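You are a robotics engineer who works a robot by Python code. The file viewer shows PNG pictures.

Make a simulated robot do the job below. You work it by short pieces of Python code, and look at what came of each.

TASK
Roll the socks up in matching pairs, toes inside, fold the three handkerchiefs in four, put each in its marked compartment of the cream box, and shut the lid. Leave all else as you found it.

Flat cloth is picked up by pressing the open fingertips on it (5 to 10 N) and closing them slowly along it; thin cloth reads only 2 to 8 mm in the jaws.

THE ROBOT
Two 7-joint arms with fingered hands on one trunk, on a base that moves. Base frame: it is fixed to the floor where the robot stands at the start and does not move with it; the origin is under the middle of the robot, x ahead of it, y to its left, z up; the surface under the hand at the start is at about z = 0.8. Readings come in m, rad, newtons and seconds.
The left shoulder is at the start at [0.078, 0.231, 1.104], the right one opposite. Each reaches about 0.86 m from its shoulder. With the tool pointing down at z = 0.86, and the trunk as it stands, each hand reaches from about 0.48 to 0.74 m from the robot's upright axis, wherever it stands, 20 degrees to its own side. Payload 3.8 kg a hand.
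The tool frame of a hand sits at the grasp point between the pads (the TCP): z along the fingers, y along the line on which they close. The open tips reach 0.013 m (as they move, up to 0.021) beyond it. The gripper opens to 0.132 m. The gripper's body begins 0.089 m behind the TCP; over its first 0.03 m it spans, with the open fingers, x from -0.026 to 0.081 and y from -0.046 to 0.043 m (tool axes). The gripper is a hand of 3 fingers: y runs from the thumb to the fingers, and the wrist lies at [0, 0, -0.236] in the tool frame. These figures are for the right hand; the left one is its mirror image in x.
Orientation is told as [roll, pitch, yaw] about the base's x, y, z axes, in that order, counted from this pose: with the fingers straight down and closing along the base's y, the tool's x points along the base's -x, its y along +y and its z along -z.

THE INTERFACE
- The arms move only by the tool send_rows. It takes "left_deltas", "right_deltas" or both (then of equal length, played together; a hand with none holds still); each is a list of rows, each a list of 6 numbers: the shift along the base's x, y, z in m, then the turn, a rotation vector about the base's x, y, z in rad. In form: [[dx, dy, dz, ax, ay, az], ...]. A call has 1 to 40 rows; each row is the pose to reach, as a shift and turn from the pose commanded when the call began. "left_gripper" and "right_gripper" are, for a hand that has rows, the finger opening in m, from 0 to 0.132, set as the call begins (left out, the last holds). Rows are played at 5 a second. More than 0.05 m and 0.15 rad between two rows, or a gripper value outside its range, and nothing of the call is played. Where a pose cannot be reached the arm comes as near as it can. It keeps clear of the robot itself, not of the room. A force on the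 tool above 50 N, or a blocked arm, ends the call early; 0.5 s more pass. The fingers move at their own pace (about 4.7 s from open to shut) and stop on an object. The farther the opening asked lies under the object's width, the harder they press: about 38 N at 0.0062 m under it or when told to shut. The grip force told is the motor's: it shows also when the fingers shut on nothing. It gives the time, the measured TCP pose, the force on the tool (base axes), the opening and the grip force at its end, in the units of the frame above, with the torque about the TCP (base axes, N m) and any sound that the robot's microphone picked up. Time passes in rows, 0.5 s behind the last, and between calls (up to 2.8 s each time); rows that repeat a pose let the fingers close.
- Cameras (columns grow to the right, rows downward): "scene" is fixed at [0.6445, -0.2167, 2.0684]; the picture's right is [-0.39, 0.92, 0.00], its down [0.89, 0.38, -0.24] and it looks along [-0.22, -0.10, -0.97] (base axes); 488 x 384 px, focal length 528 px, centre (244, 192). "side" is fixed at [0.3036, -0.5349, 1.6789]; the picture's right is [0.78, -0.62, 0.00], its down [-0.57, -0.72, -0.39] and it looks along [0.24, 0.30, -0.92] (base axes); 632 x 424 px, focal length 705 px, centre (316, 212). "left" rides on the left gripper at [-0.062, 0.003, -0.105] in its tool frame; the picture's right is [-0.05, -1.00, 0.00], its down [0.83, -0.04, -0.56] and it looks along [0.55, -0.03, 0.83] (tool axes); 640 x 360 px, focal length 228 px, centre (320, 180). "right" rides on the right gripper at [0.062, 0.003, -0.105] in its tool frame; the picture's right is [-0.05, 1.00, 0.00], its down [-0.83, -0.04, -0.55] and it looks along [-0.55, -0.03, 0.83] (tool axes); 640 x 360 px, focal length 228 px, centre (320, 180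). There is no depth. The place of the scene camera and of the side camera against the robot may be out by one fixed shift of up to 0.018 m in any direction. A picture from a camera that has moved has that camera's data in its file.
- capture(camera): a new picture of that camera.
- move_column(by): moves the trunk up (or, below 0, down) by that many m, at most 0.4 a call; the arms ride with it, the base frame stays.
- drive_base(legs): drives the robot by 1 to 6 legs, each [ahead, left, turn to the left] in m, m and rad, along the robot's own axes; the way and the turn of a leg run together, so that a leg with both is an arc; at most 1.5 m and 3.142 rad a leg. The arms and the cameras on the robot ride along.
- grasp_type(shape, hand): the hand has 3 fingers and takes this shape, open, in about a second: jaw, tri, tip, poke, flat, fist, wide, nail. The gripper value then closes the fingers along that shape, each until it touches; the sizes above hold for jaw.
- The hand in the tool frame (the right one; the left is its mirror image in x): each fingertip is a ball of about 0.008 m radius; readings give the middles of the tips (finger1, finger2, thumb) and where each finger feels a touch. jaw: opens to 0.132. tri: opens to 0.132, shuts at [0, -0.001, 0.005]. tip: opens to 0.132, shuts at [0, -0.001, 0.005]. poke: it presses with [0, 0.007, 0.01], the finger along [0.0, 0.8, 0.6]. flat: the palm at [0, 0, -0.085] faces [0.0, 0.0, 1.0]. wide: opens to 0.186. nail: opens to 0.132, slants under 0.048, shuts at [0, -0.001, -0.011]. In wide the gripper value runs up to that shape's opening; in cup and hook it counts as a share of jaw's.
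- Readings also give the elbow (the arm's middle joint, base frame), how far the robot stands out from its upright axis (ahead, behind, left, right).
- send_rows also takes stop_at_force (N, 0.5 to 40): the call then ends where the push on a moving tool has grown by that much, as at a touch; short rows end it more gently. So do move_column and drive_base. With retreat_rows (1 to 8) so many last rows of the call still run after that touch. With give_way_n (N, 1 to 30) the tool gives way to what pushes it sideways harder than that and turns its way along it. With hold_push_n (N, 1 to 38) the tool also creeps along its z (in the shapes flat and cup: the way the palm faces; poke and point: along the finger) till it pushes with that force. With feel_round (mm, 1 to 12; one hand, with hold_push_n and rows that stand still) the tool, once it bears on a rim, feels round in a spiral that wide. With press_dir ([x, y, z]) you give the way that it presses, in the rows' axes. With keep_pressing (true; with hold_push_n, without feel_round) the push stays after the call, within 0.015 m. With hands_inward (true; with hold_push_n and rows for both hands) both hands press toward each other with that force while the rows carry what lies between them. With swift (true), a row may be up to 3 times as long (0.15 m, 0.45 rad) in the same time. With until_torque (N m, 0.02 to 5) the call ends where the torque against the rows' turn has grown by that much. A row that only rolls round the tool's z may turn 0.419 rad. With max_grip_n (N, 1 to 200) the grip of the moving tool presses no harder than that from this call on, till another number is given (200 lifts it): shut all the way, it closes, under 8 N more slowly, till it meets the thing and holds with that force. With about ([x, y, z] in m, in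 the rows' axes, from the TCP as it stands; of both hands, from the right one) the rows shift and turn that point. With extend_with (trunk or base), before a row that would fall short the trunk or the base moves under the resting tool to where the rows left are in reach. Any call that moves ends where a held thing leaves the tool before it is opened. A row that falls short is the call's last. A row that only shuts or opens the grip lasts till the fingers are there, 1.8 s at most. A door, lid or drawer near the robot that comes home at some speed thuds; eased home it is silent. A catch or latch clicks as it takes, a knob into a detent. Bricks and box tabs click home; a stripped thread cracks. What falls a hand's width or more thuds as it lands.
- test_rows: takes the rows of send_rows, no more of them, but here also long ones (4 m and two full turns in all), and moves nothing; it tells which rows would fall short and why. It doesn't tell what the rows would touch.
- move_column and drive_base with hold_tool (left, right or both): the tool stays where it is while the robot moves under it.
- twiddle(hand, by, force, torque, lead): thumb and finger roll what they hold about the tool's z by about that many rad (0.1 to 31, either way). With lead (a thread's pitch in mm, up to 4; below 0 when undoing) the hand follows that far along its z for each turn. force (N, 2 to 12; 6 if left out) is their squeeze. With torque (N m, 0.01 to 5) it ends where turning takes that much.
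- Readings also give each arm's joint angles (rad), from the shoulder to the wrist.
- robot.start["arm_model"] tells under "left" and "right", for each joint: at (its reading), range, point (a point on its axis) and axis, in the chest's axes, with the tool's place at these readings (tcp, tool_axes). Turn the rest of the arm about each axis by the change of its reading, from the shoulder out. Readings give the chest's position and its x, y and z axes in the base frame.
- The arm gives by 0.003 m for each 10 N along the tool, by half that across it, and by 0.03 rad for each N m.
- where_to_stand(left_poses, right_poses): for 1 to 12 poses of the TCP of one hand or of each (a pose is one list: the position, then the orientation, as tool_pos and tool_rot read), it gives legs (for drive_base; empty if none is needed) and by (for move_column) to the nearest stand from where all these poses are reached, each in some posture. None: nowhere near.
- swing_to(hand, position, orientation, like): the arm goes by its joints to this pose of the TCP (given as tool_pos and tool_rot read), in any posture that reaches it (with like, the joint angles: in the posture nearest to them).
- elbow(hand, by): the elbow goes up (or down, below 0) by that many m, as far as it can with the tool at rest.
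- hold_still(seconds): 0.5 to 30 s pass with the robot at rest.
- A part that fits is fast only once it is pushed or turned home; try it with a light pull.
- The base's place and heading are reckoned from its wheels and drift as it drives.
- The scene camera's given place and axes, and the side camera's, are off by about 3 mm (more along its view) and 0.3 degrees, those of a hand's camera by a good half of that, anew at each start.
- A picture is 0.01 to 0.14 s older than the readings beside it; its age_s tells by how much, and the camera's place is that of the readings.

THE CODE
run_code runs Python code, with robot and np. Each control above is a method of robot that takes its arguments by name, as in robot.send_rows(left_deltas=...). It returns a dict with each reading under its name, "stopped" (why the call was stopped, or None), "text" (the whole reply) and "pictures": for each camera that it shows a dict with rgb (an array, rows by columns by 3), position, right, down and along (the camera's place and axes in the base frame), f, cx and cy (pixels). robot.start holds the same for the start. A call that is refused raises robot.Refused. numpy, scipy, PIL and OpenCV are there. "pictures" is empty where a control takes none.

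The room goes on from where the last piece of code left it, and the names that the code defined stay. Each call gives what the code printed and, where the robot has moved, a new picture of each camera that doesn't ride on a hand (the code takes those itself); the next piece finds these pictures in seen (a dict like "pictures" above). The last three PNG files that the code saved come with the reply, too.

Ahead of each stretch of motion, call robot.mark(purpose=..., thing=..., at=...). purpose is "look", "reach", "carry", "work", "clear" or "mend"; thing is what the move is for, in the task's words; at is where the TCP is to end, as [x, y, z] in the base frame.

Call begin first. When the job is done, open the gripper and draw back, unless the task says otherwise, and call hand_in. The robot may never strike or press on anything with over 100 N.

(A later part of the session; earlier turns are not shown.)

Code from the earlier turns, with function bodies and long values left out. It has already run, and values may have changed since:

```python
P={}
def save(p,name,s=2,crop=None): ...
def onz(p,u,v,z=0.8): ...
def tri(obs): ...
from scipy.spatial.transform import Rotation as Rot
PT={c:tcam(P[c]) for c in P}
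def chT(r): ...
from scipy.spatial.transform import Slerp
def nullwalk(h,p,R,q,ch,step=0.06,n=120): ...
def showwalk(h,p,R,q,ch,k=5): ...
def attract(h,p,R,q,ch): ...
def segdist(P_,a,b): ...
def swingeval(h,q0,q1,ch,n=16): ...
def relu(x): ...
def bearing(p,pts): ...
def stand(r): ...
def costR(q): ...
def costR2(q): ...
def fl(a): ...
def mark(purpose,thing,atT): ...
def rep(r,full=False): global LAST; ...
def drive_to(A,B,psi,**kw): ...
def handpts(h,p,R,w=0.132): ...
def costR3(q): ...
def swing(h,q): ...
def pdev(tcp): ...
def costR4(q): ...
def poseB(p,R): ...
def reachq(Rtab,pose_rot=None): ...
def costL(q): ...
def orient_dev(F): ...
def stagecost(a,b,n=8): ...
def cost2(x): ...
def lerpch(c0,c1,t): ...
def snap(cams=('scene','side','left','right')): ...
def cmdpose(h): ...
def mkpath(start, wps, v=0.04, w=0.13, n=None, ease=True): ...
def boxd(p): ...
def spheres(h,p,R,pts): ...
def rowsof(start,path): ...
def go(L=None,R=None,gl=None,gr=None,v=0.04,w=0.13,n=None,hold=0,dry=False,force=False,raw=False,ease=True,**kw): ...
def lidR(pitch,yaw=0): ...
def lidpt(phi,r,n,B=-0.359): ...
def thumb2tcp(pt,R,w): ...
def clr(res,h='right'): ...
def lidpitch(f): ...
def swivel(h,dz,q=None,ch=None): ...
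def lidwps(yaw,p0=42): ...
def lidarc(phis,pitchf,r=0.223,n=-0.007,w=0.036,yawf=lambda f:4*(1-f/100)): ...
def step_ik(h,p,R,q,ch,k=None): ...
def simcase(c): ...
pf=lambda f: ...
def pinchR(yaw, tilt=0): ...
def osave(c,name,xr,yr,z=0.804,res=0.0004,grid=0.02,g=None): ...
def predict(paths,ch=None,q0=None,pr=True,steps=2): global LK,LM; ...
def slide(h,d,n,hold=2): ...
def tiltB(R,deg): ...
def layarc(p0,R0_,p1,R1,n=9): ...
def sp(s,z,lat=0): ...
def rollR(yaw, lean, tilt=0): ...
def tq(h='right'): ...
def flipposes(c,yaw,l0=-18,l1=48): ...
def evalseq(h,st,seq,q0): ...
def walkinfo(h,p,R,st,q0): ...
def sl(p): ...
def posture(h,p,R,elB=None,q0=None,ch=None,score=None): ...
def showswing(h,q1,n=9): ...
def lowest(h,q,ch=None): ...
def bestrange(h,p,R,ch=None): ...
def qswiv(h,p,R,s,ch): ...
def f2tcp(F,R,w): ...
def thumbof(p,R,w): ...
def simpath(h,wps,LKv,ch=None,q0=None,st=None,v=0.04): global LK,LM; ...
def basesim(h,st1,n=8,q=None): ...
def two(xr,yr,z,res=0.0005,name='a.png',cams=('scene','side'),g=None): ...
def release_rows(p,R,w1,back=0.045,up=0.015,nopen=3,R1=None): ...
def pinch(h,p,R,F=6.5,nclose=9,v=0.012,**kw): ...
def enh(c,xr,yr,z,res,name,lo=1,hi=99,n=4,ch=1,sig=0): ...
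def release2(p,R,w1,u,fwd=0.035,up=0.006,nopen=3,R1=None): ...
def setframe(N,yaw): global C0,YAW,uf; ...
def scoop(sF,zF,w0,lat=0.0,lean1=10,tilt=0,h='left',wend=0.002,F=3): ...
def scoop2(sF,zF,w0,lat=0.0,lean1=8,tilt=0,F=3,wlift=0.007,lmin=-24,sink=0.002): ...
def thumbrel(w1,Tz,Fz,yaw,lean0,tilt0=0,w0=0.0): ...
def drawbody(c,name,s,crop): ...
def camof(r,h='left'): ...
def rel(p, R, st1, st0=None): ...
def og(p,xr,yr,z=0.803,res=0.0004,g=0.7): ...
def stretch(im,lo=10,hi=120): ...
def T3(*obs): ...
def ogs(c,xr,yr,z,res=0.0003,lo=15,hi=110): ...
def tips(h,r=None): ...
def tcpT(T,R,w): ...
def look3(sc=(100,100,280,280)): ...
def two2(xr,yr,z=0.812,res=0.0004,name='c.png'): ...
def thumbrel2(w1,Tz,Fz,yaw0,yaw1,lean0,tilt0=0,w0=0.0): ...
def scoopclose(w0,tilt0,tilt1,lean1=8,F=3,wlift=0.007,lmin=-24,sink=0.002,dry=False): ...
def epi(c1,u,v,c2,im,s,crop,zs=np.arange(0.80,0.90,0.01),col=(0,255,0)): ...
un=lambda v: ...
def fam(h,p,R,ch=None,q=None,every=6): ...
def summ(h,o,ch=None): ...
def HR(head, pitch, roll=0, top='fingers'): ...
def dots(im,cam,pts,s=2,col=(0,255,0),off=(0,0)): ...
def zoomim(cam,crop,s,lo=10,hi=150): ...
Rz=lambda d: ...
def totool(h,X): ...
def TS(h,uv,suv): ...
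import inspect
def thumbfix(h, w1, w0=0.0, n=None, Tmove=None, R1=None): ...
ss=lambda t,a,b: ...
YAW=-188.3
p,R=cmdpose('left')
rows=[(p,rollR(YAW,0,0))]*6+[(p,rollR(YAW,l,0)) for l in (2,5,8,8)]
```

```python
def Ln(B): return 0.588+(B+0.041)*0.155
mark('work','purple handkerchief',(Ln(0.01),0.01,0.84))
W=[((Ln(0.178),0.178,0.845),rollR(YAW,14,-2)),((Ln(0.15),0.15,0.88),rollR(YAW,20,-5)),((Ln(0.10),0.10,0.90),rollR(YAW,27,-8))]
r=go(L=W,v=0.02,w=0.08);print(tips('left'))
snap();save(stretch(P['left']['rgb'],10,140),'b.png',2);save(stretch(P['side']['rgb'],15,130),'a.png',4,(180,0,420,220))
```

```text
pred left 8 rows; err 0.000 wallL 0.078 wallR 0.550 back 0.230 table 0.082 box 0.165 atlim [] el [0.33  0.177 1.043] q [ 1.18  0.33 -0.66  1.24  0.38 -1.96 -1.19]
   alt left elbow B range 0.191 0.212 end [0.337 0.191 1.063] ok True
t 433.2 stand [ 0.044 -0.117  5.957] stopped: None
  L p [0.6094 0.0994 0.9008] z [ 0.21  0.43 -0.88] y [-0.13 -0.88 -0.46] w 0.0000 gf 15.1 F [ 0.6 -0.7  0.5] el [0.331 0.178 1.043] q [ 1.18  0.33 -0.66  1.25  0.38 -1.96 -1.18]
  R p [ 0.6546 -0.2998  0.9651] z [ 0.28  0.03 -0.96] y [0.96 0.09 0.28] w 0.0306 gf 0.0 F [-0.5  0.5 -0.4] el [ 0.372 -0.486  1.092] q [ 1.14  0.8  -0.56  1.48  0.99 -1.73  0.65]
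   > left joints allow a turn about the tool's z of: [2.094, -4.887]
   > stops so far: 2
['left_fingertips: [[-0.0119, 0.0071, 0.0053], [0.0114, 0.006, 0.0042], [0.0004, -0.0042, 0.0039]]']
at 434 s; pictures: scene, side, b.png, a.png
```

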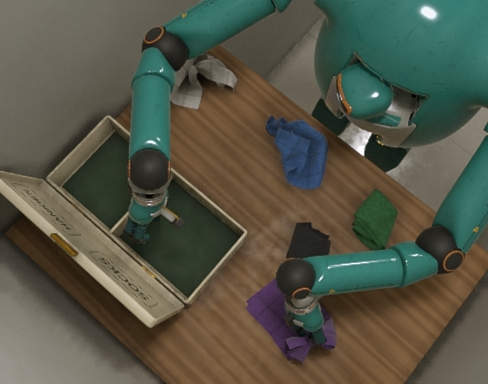

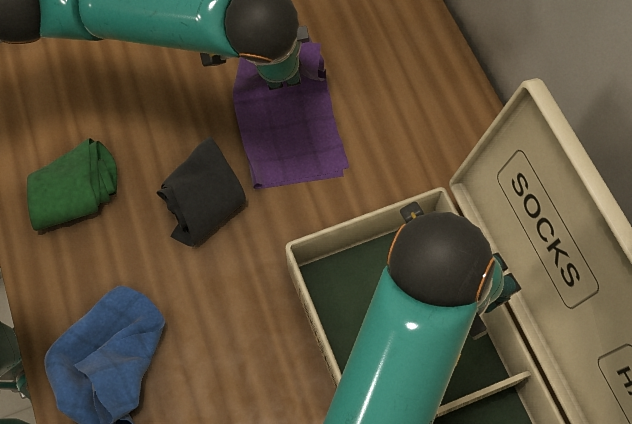

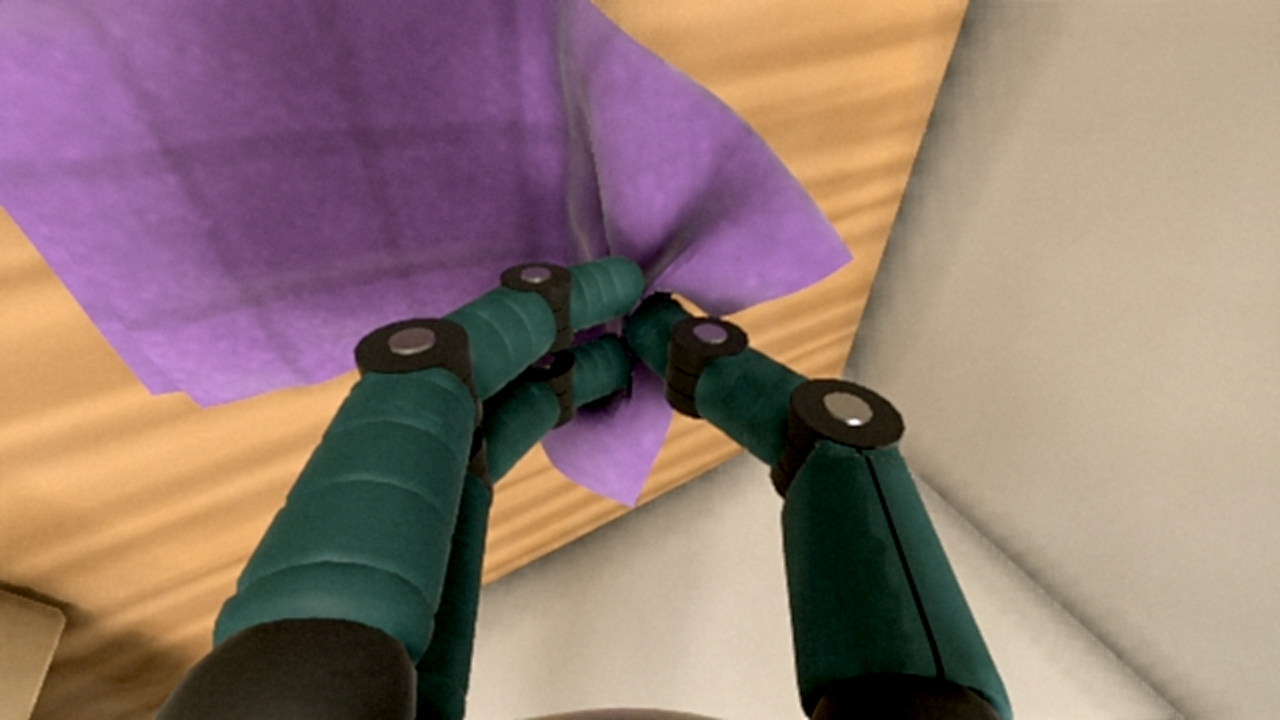

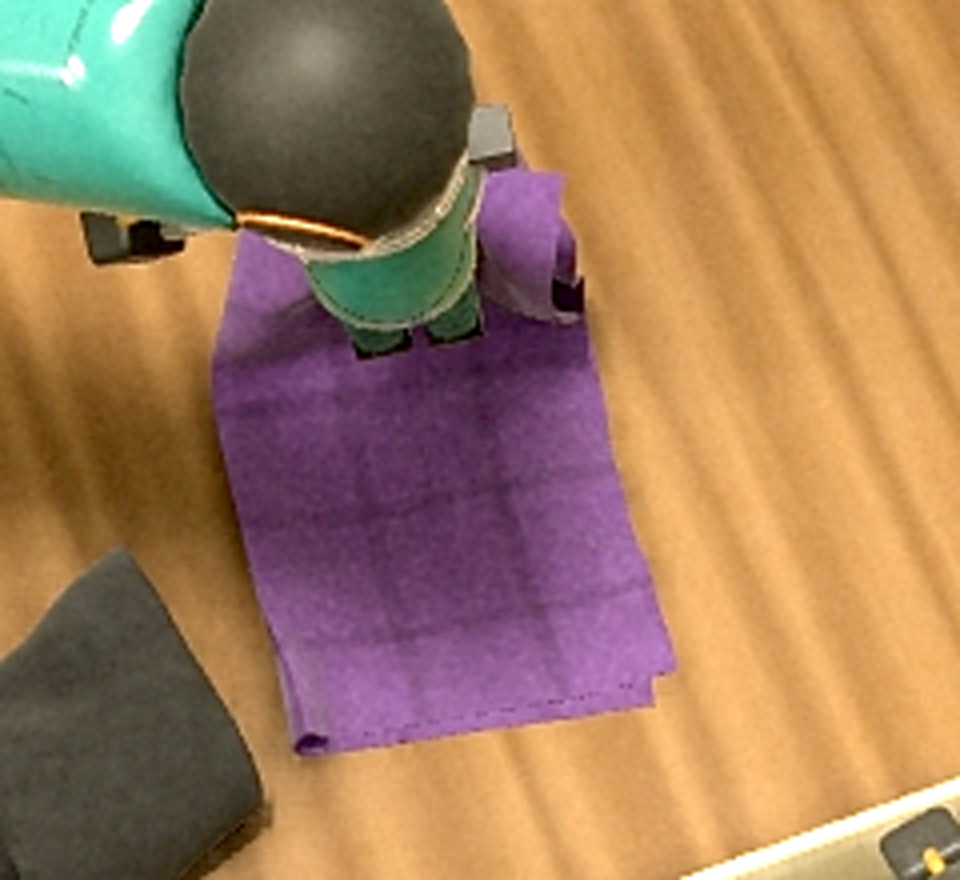

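```python
save(stretch(P['scene']['rgb'],15,140),'a.png',9,(240,270,350,375));save(stretch(P['left']['rgb'],10,140),'b.png',5,(240,20,450,270));save(stretch(P['side']['rgb'],15,130),'c.png',9,(225,20,345,110))
```

```text
at 434 s; pictures: a.png, b.png, c.png
```

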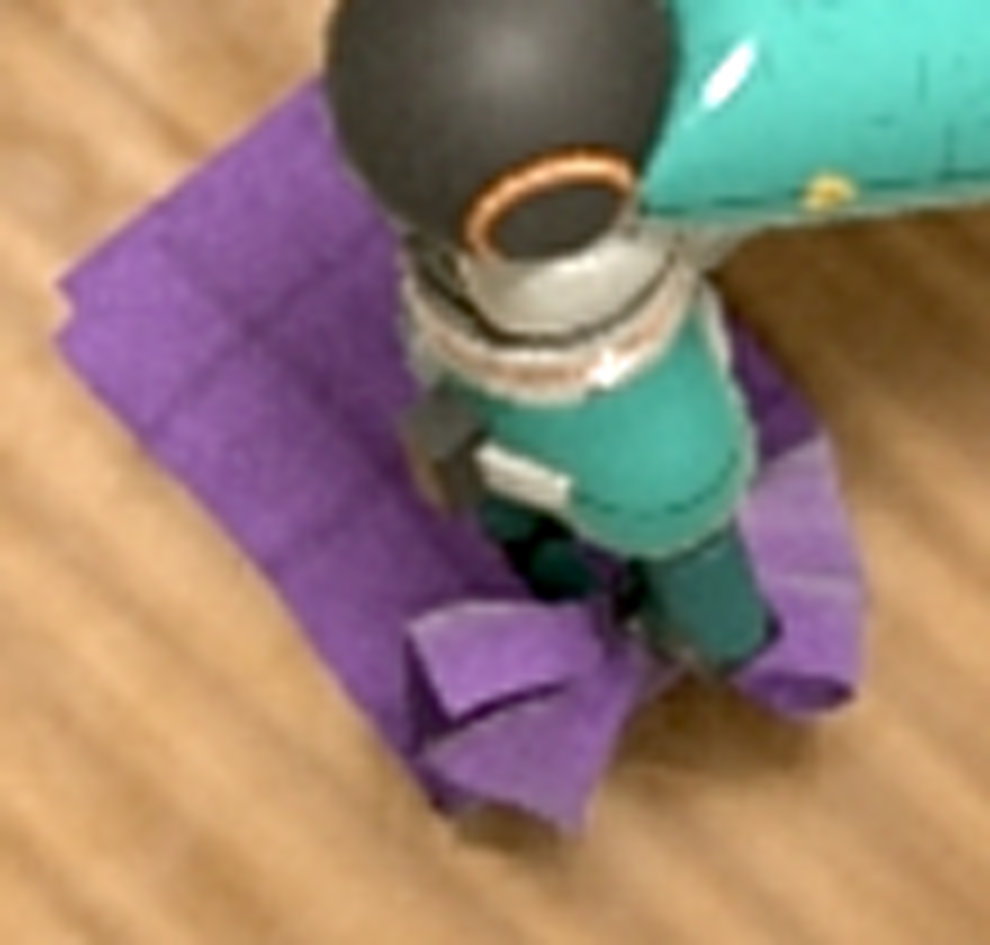

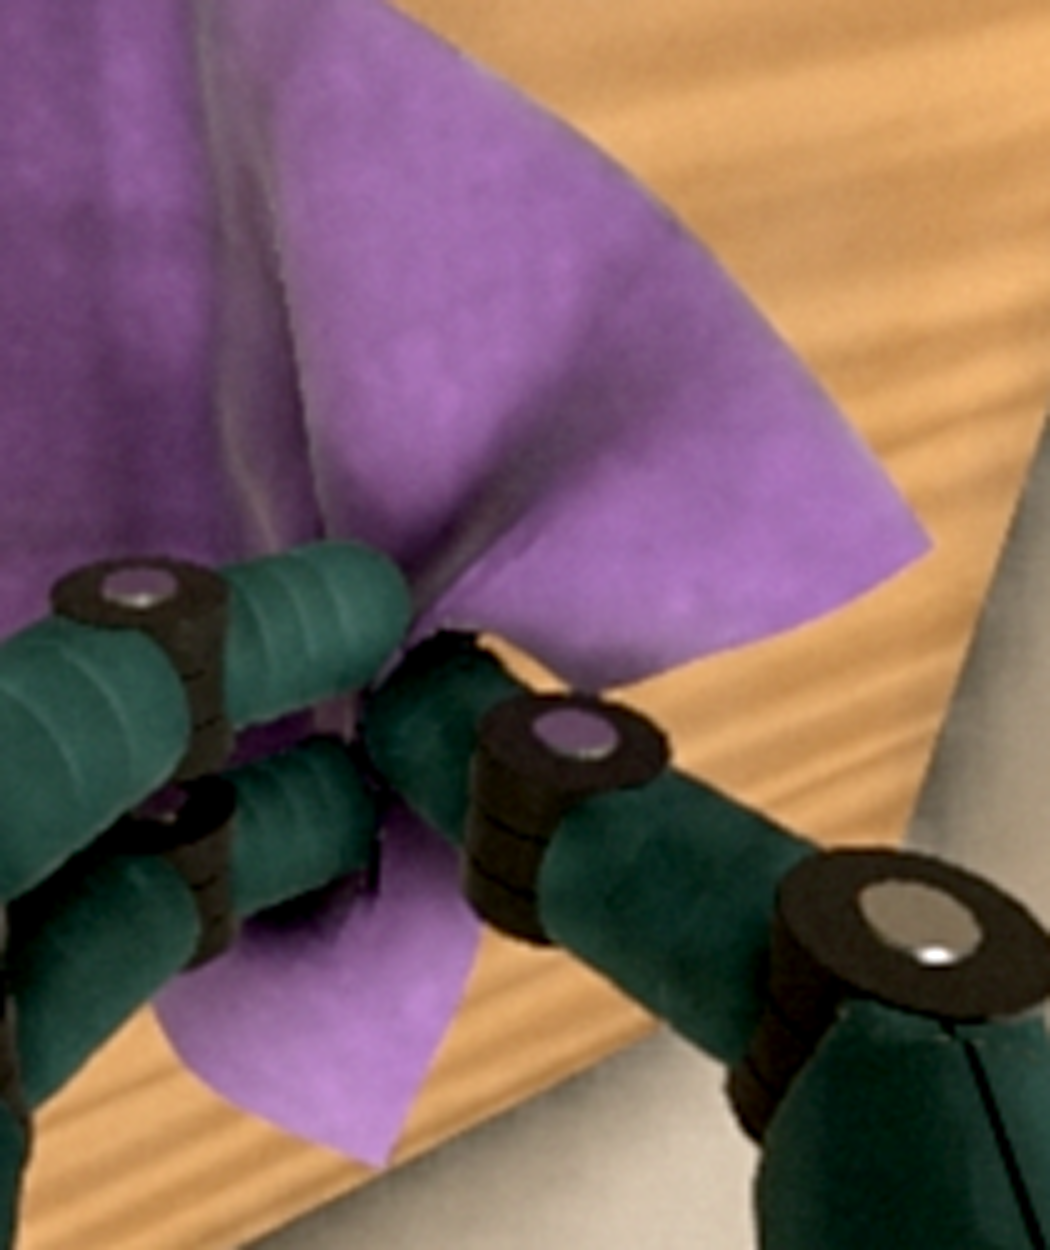

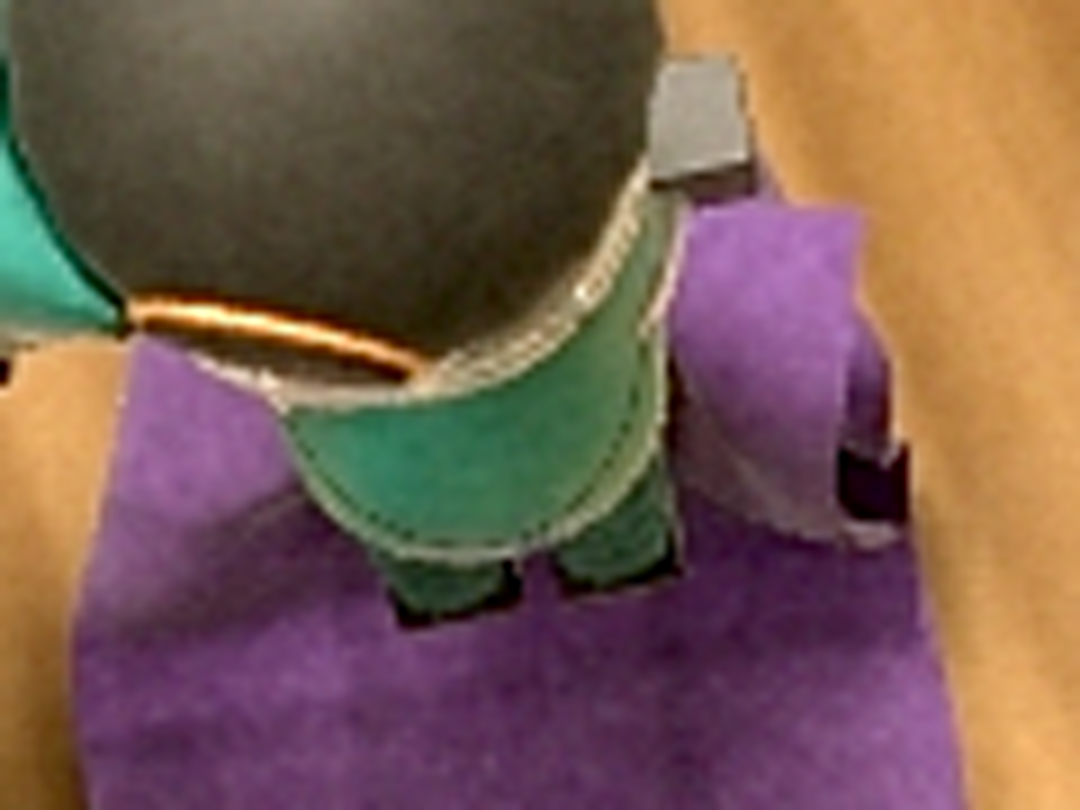

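```python
W=[((Ln(0.06),0.06,0.892),rollR(YAW,34,-10)),((Ln(0.02),0.02,0.862),rollR(YAW,40,-10)),((Ln(-0.002),-0.002,0.833),rollR(YAW,43,-10))]
r=go(L=W,v=0.02,w=0.08);print(tips('left'))
snap();save(stretch(P['left']['rgb'],10,140),'b.png',2);two((0.46,0.72),(-0.12,0.20),0.812,0.0005,'c.png',g=0.7)
```

```text
pred left 8 rows; err 0.000 wallL 0.120 wallR 0.397 back 0.268 table 0.063 box 0.028 atlim [np.int64(6)] el [0.323 0.06  1.034] q [ 1.24 -0.02 -0.93  0.85  0.17 -1.86 -1.01]
   alt left elbow B range 0.068 0.174 end [0.337 0.068 1.058] ok True
t 435.5 stand [ 0.044 -0.117  5.957] stopped: None
  L p [ 0.5934 -0.0021  0.8329] z [ 0.26  0.64 -0.72] y [-0.1  -0.72 -0.68] w 0.0000 gf 14.7 F [ 0.7 -0.7  1. ] el [0.323 0.06  1.034] q [ 1.24 -0.02 -0.92  0.85  0.17 -1.87 -1.  ]
  R p [ 0.6547 -0.3     0.9649] z [ 0.28  0.03 -0.96] y [0.96 0.09 0.28] w 0.0306 gf 0.1 F [-0.6  0.5 -0.3] el [ 0.372 -0.486  1.092] q [ 1.14  0.8  -0.56  1.48  0.99 -1.73  0.65]
   > left joints allow a turn about the tool's z of: [2.269, -4.363]
   > stops so far: 2
['left_fingertips: [[-0.0119, 0.0071, 0.0053], [0.0114, 0.006, 0.0042], [0.0004, -0.0042, 0.0039]]']
at 436 s; pictures: scene, side, b.png, c.png
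```

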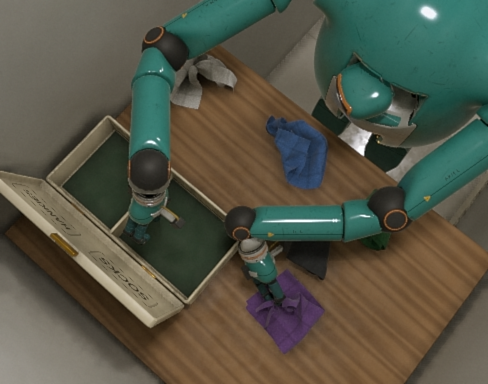

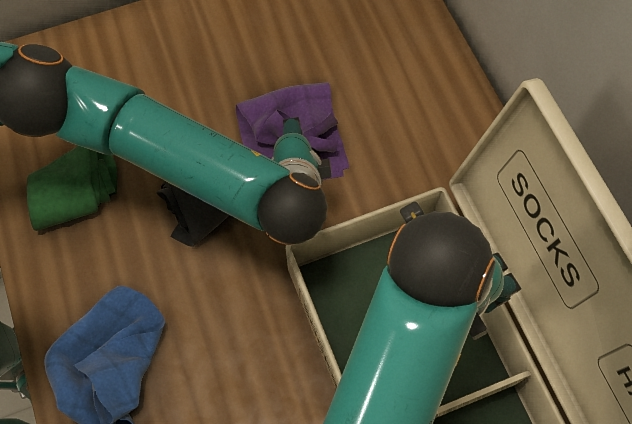

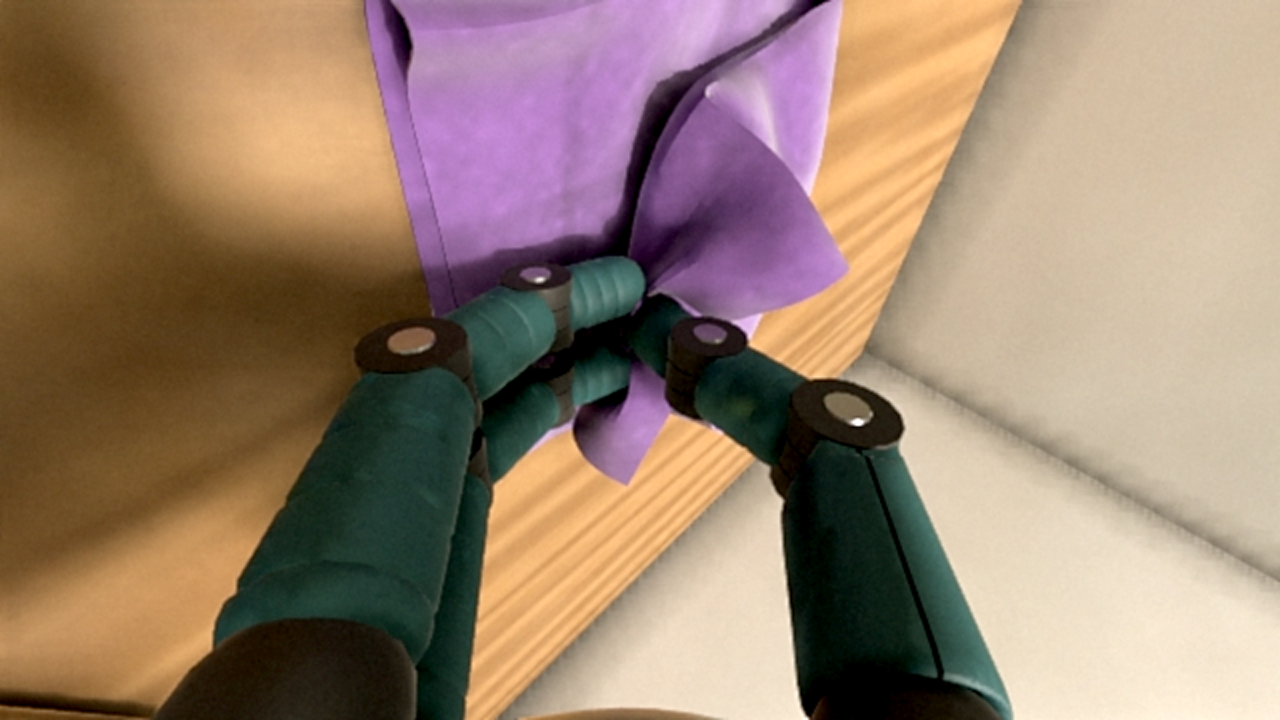

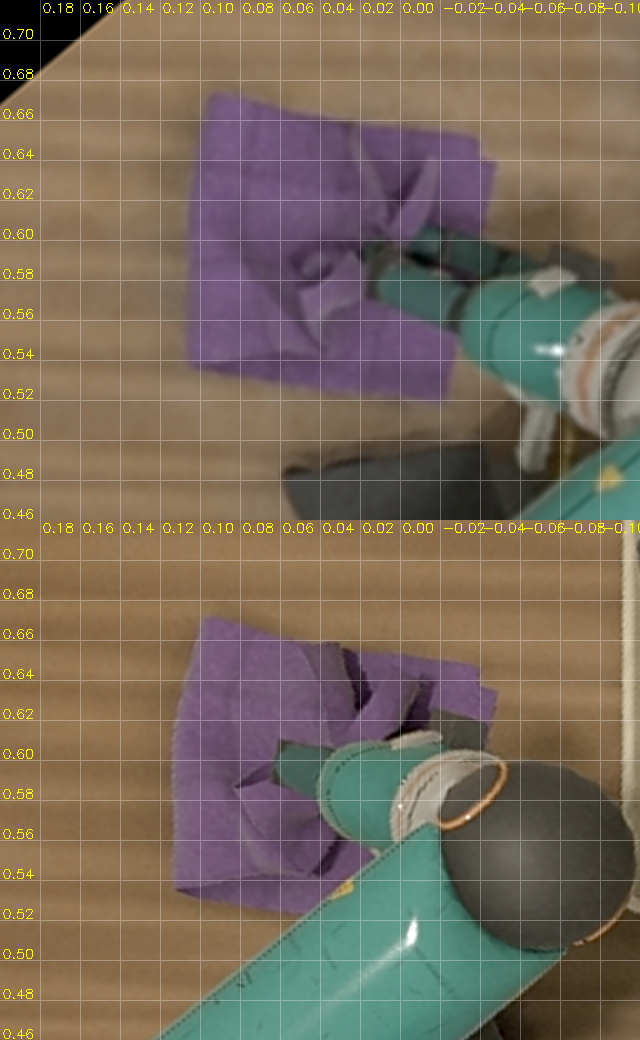

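```python
r=go(L=[((Ln(-0.015),-0.015,0.831),rollR(YAW,41,-10))],v=0.012)
def relF(h,w1,u,R1,fwd=0.035,up=0.01,nopen=4,n=5,w0=0.0):
    p,R=cmdpose(h);F=p+R@np.array([0,w0/2+0.008,0.005]);rows=[];u=np.r_[u,0];sl_=Slerp([0,1],Rot.from_matrix([R,R1]))
    for k in range(nopen+n):
        t=max(0,(k+1-nopen)/n);s=t*t*(3-2*t);Rk=sl_(s).as_matrix();w_=min(w1,w0+0.0056*(k+0.7))
        rows.append((f2tcp(F+u*fwd*s+[0,0,up*t*t],Rk,w_),Rk))
    return rows
u=np.array([-0.153,-0.988])
rows=relF('left',0.04,u,rollR(YAW,20,-8),fwd=0.04,up=0.008)
mark('clear','purple handkerchief',rows[-1][0])
r=go(L=rows,raw=True,gl=0.04)
snap();save(stretch(P['left']['rgb'],10,140),'b.png',2);two((0.46,0.72),(-0.12,0.20),0.812,0.0005,'c.png',g=0.7)
```

```text
pred left 3 rows; err 0.000 wallL 0.208 wallR 0.390 back 0.289 table 0.063 box 0.018 atlim [] el [0.322 0.053 1.035] q [ 1.25 -0.04 -0.91  0.84  0.18 -1.85 -1.  ]
t 436.7 stand [ 0.044 -0.117  5.957] stopped: None
  L p [ 0.5923 -0.015   0.8312] z [ 0.27  0.61 -0.74] y [-0.11 -0.75 -0.66] w 0.0000 gf 15.5 F [ 0.7 -0.9  0.9] el [0.322 0.054 1.035] q [ 1.25 -0.04 -0.91  0.84  0.18 -1.85 -1.  ]
  R p [ 0.6547 -0.2999  0.9648] z [ 0.28  0.02 -0.96] y [0.96 0.09 0.28] w 0.0306 gf 0.0 F [-0.5  0.4 -0.4] el [ 0.372 -0.486  1.092] q [ 1.14  0.8  -0.56  1.48  0.99 -1.73  0.65]
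   > left joints allow a turn about the tool's z of: [2.269, -4.363]
   > stops so far: 2
 pred left 9 rows; err 0.000 wallL 0.191 wallR 0.392 back 0.284 table 0.065 box 0.020 atlim [] el [0.325 0.092 1.028] q [ 1.19  0.06 -0.69  1.05  0.35 -1.85 -1.03]
   alt left elbow B range 0.056 0.101 end [0.332 0.101 1.04 ] ok True
t 438.9 stand [ 0.044 -0.117  5.957] stopped: None
  L p [ 0.5903 -0.0323  0.8442] z [ 0.19  0.31 -0.93] y [-0.14 -0.93 -0.34] w 0.0405 gf 0.2 F [ 0.5 -0.5  0.4] el [0.325 0.092 1.027] q [ 1.19  0.06 -0.69  1.06  0.35 -1.85 -1.03]
  R p [ 0.6547 -0.2999  0.9648] z [ 0.28  0.03 -0.96] y [0.96 0.09 0.28] w 0.0306 gf 0.1 F [-0.6  0.5 -0.5] el [ 0.372 -0.486  1.092] q [ 1.14  0.8  -0.56  1.48  0.99 -1.73  0.65]
   > left joints allow a turn about the tool's z of: [2.269, -4.189]
   > stops so far: 2
at 439 s; pictures: scene, side, b.png, c.png
```

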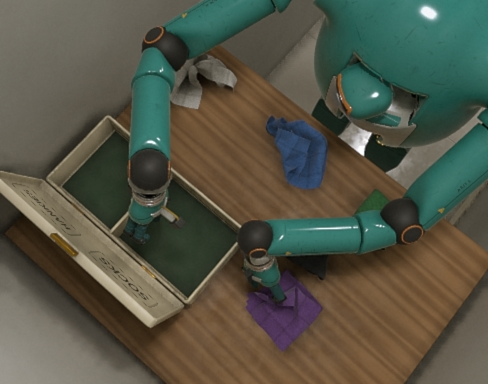

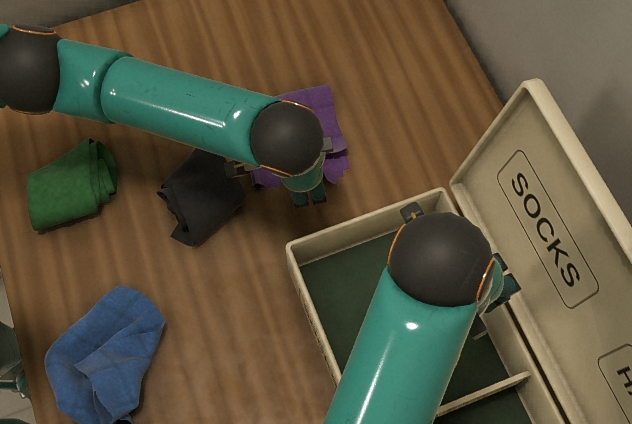

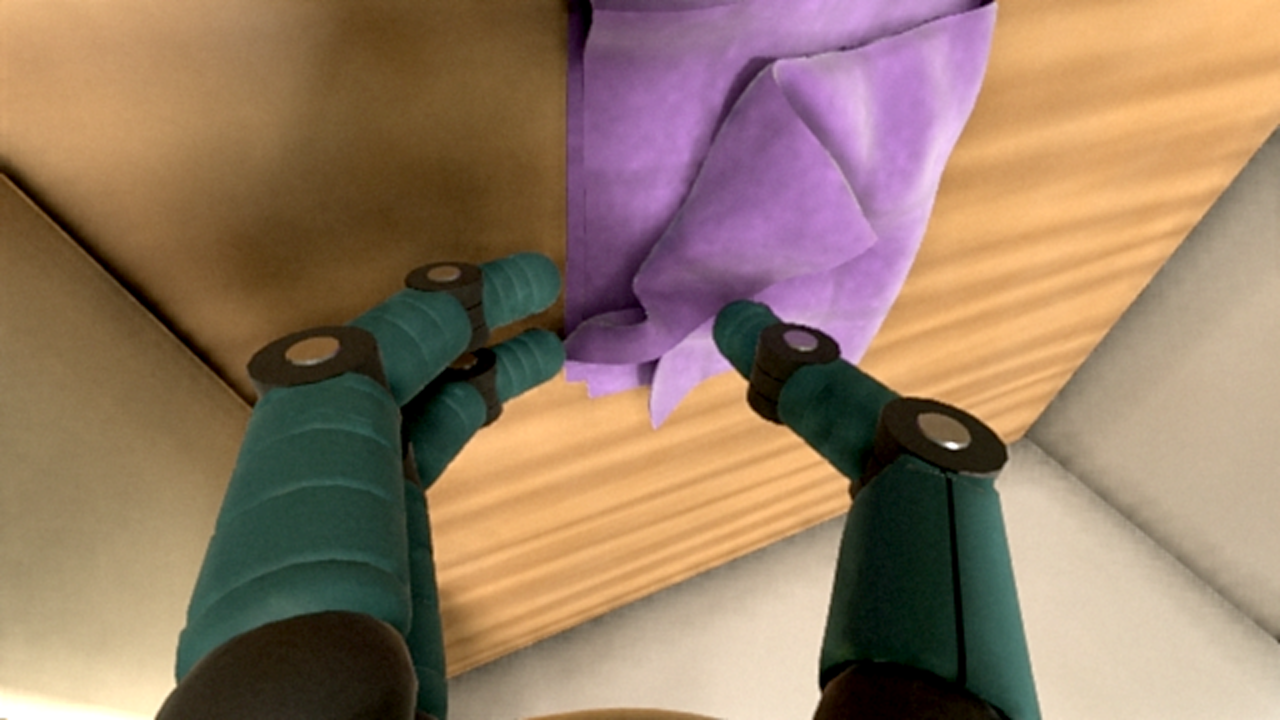

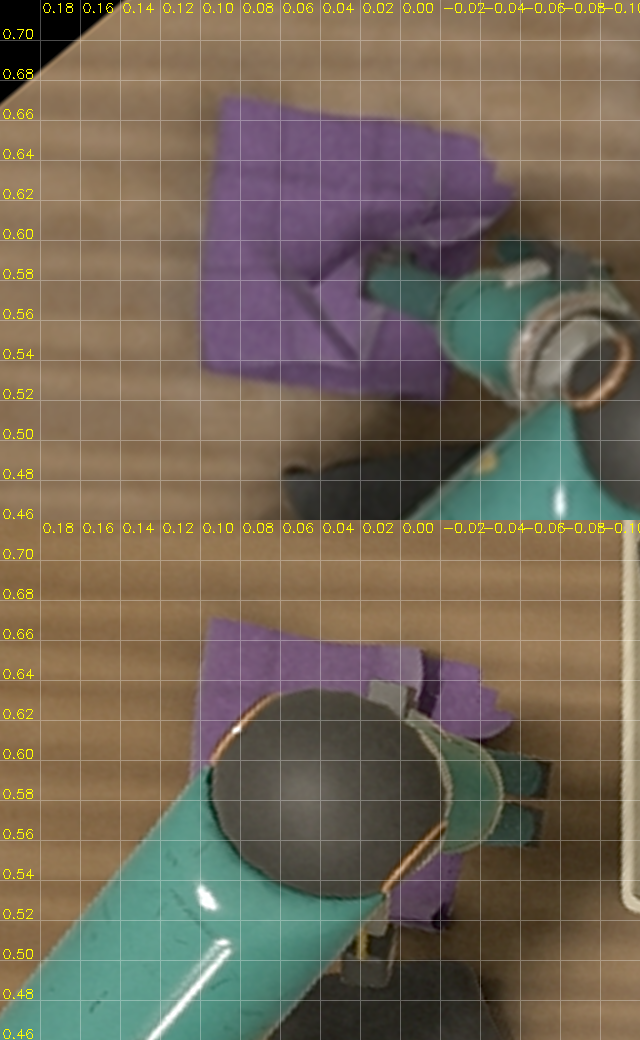

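```python
save(stretch(P['scene']['rgb'],15,140),'a.png',11,(240,265,330,355));save(stretch(P['left']['rgb'],15,130),'b.png',4,(260,0,520,230))
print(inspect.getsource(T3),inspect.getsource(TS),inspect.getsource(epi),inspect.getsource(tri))
```

```text
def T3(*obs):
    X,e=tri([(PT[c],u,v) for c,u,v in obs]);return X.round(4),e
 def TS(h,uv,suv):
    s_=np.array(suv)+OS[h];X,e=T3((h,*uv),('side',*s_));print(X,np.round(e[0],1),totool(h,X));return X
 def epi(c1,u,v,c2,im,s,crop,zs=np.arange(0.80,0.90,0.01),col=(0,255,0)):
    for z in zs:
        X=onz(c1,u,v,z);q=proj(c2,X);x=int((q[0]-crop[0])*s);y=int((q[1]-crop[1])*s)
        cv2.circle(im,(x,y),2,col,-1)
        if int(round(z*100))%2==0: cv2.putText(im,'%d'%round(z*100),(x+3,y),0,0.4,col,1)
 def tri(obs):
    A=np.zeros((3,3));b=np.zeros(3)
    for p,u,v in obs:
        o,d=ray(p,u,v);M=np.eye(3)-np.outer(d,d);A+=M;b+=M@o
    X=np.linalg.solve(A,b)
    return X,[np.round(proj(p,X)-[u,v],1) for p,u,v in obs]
at 439 s; pictures: a.png, b.png
```

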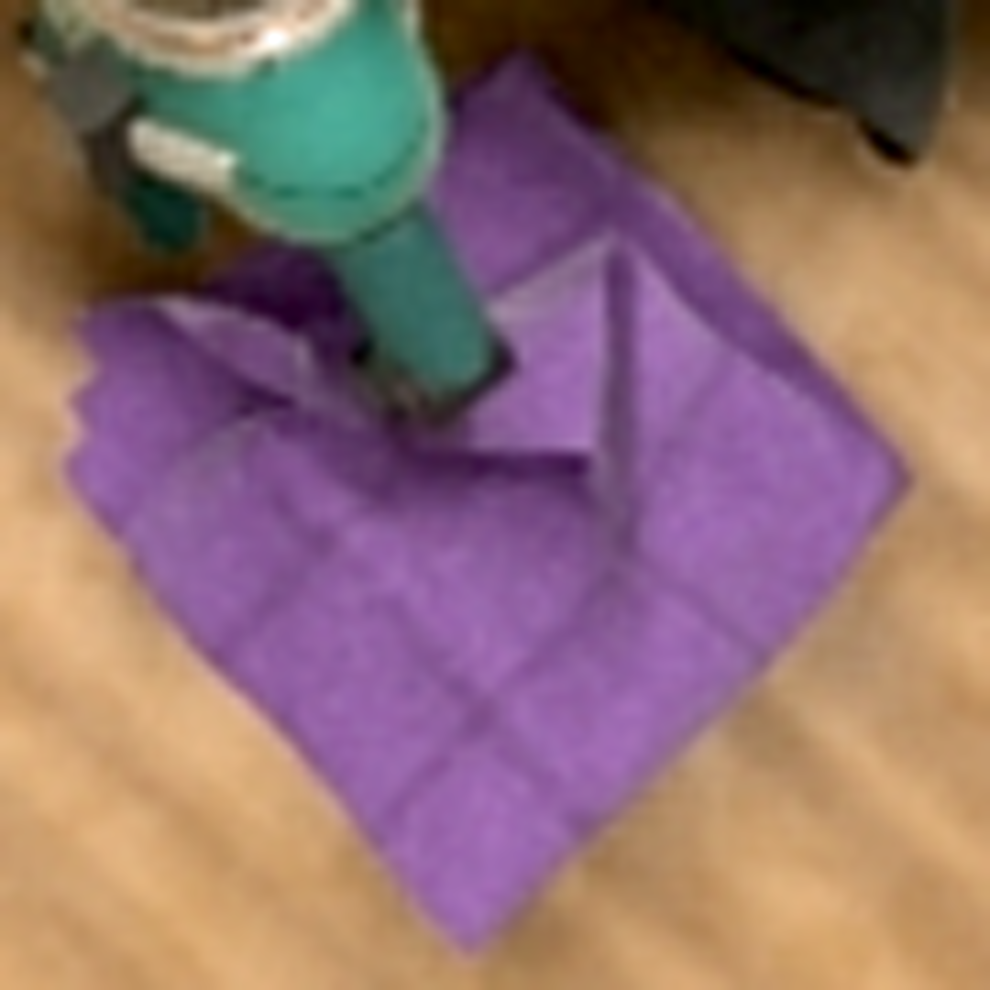

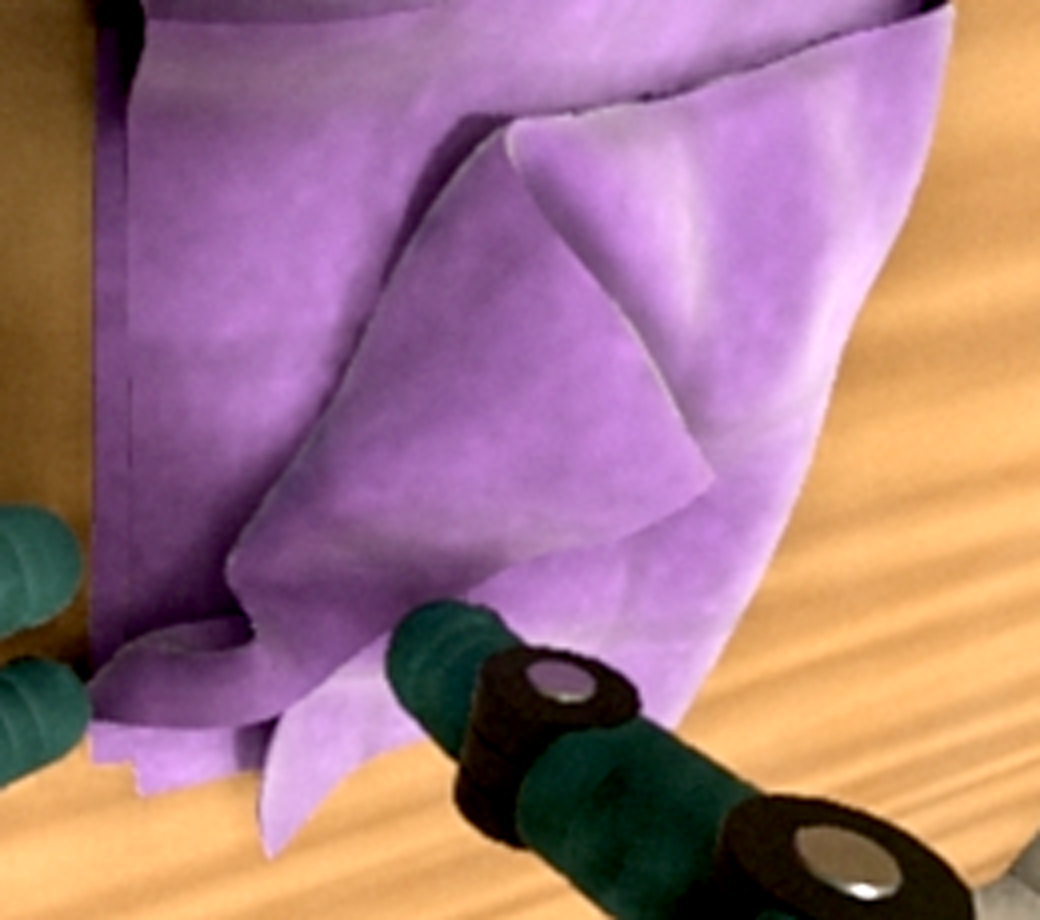

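```python
sc=lambda x,y:(240+x/11-0.45,265+y/11-0.45);lf=lambda x,y:(260+x/4-0.37,y/4-0.37)
off=np.array([0.005,-0.005,0])
def TL(luv,suv,h='left',off=None):
    off=np.array([0.005,-0.005,0]) if h=='left' else np.array([-0.003,0.001,0])
    s=dict(PT['scene']);s['position']=np.array(s['position'])+off
    X,e=tri([(PT[h],*luv),(s,*suv)]);print(X.round(4),e);return X
TL(lf(712,478),sc(595,455));TL(lf(505,125),sc(615,230));TL(lf(950,5),sc(912,478));TL(lf(272,858),sc(135,520));TL(lf(140,797),sc(65,465))
for z in (0.812,0.82,0.83): print(z,onz('left',*lf(228,570),z),onz('left',*lf(712,478),z))
print(thumbof(*cmdpose('left'),0.04))
```

```text
[0.5818 0.0379 0.8443] [array([-2.5,  2.4]), array([ 0.7, -0.1])]
[0.5401 0.0132 0.8214] [array([-3. ,  5.2]), array([ 1. , -0.3])]
[0.5389 0.0935 0.8092] [array([-2.4,  3.8]), array([ 0.6, -0.4])]
[ 0.6538 -0.0268  0.8288] [array([-0.7,  0.4]), array([0.3, 0.1])]
[ 0.6541 -0.0462  0.8026] [array([-0.,  0.]), array([0., 0.])]
Traceback (most recent call last):
  File "code266", line 8, in <module>
    for z in (0.812,0.82,0.83): print(z,onz('left',*lf(228,570),z),onz('left',*lf(712,478),z))
                                        ~~~^^^^^^^^^^^^^^^^^^^^^^^
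  File "code2", line 6, in onz
    o,d=ray(p,u,v); return o+d*(z-o[2])/d[2]
        ~~~^^^^^^^
  File "code2", line 3, in ray
    d=np.array(p['along'])+np.array(p['right'])*(u-p['cx'])/p['f']+np.array(p['down'])*(v-p['cy'])/p['f']
               ~^^^^^^^^^
TypeError: string indices must be integers, not 'str'
at 439 s; pictures: none, as the robot has not moved
```

```python
def t2tcp(T,R,w): return np.array(T)-R@np.array([0,-w/2-0.009,0.004])
Ra=rollR(-205,-4,-6);Rb=rollR(-211,-10,-4)
W=[(t2tcp((0.603,0.02,0.868),rollR(-198,8,-8),0.04),rollR(-198,8,-8)),(t2tcp((0.598,0.056,0.862),Ra,0.04),Ra),(t2tcp((0.592,0.058,0.837),Rb,0.04),Rb)]
mark('mend','purple handkerchief',W[-1][0])
r=go(L=W,v=0.025,w=0.12)
snap();save(stretch(P['left']['rgb'],10,140),'b.png',2);two((0.46,0.72),(-0.12,0.20),0.812,0.0005,'c.png',g=0.7)
```

```text
pred left 7 rows; err 0.000 wallL 0.105 wallR 0.458 back 0.261 table 0.105 box 0.062 atlim [] el [0.312 0.185 1.014] q [ 1.07  0.31 -0.4   1.14  0.82 -1.81 -1.62]
   alt left elbow B range 0.105 0.2 end [0.316 0.2   1.027] ok True
t 440.7 stand [ 0.044 -0.117  5.957] stopped: None
  L p [0.5779 0.0346 0.8454] z [-0.03 -0.18 -0.98] y [-0.5  -0.85  0.17] w 0.0405 gf 0.1 F [-0.2 -0.1  0. ] el [0.314 0.185 1.015] q [ 1.07  0.31 -0.4   1.14  0.82 -1.81 -1.62]
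  R p [ 0.6548 -0.2999  0.9649] z [ 0.28  0.02 -0.96] y [0.96 0.09 0.28] w 0.0306 gf 0.1 F [-0.7  0.4 -0.4] el [ 0.372 -0.486  1.092] q [ 1.14  0.8  -0.56  1.48  0.99 -1.73  0.65]
   > left joints allow a turn about the tool's z of: [1.396, -5.411]
   > stops so far: 2
at 441 s; pictures: scene, side, b.png, c.png
```

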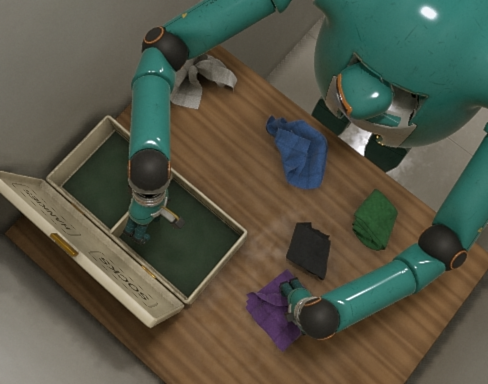

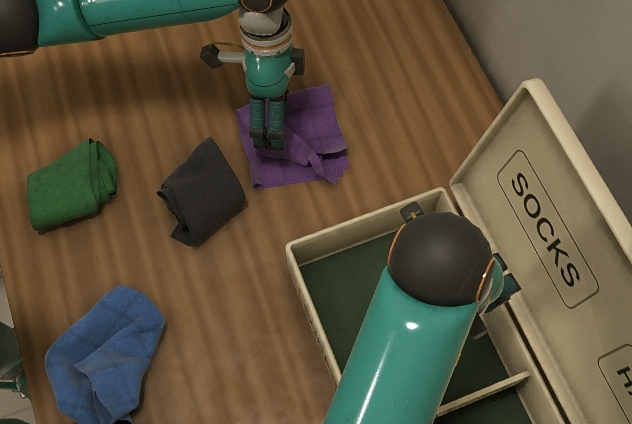

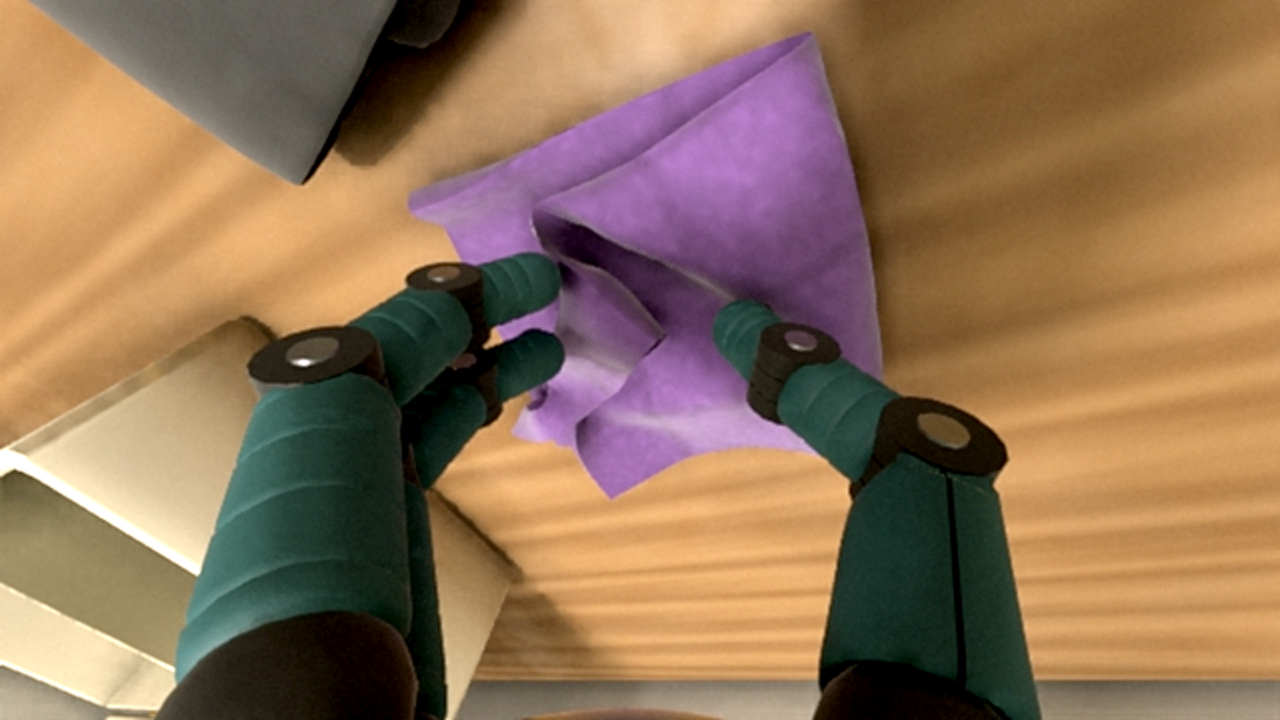

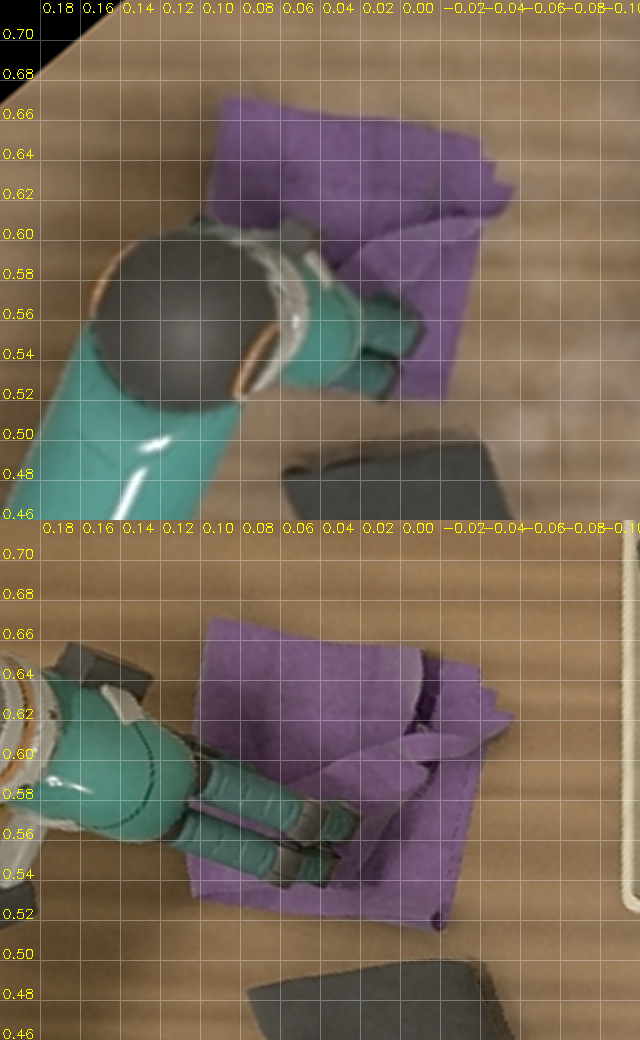

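```python
Rc=rollR(-211,-9,-2)
W=[(t2tcp(T,R,0.04),R) for T,R in [((0.577,0.032,0.837),Rb),((0.560,0.003,0.840),Rb),((0.541,-0.028,0.831),Rc)]]
mark('mend','purple handkerchief',W[-1][0])
r=go(L=W,v=0.013)
snap();save(stretch(P['left']['rgb'],10,140),'b.png',2);two((0.46,0.72),(-0.12,0.20),0.812,0.0005,'c.png',g=0.7)
```

```text
pred left 9 rows; err 0.000 wallL 0.107 wallR 0.523 back 0.263 table 0.099 box 0.076 atlim [] el [0.301 0.145 0.989] q [ 1.02  0.18 -0.49  1.31  0.76 -1.88 -1.4 ]
   alt left elbow B range 0.172 0.186 end [0.314 0.172 1.012] ok True
t 443.0 stand [ 0.044 -0.117  5.957] stopped: None
  L p [ 0.5264 -0.0518  0.84  ] z [-0.05 -0.15 -0.99] y [-0.51 -0.85  0.15] w 0.0405 gf 0.1 F [-0.2 -0.1  0. ] el [0.308 0.162 1.002] q [ 1.05  0.24 -0.59  1.31  0.88 -1.82 -1.34]
  R p [ 0.6548 -0.2999  0.9649] z [ 0.28  0.03 -0.96] y [0.96 0.09 0.28] w 0.0306 gf 0.0 F [-0.6  0.3 -0.4] el [ 0.371 -0.486  1.092] q [ 1.13  0.8  -0.56  1.48  0.99 -1.73  0.65]
   > left joints allow a turn about the tool's z of: [1.745, -4.538]
   > stops so far: 2
at 443 s; pictures: scene, side, b.png, c.png
```

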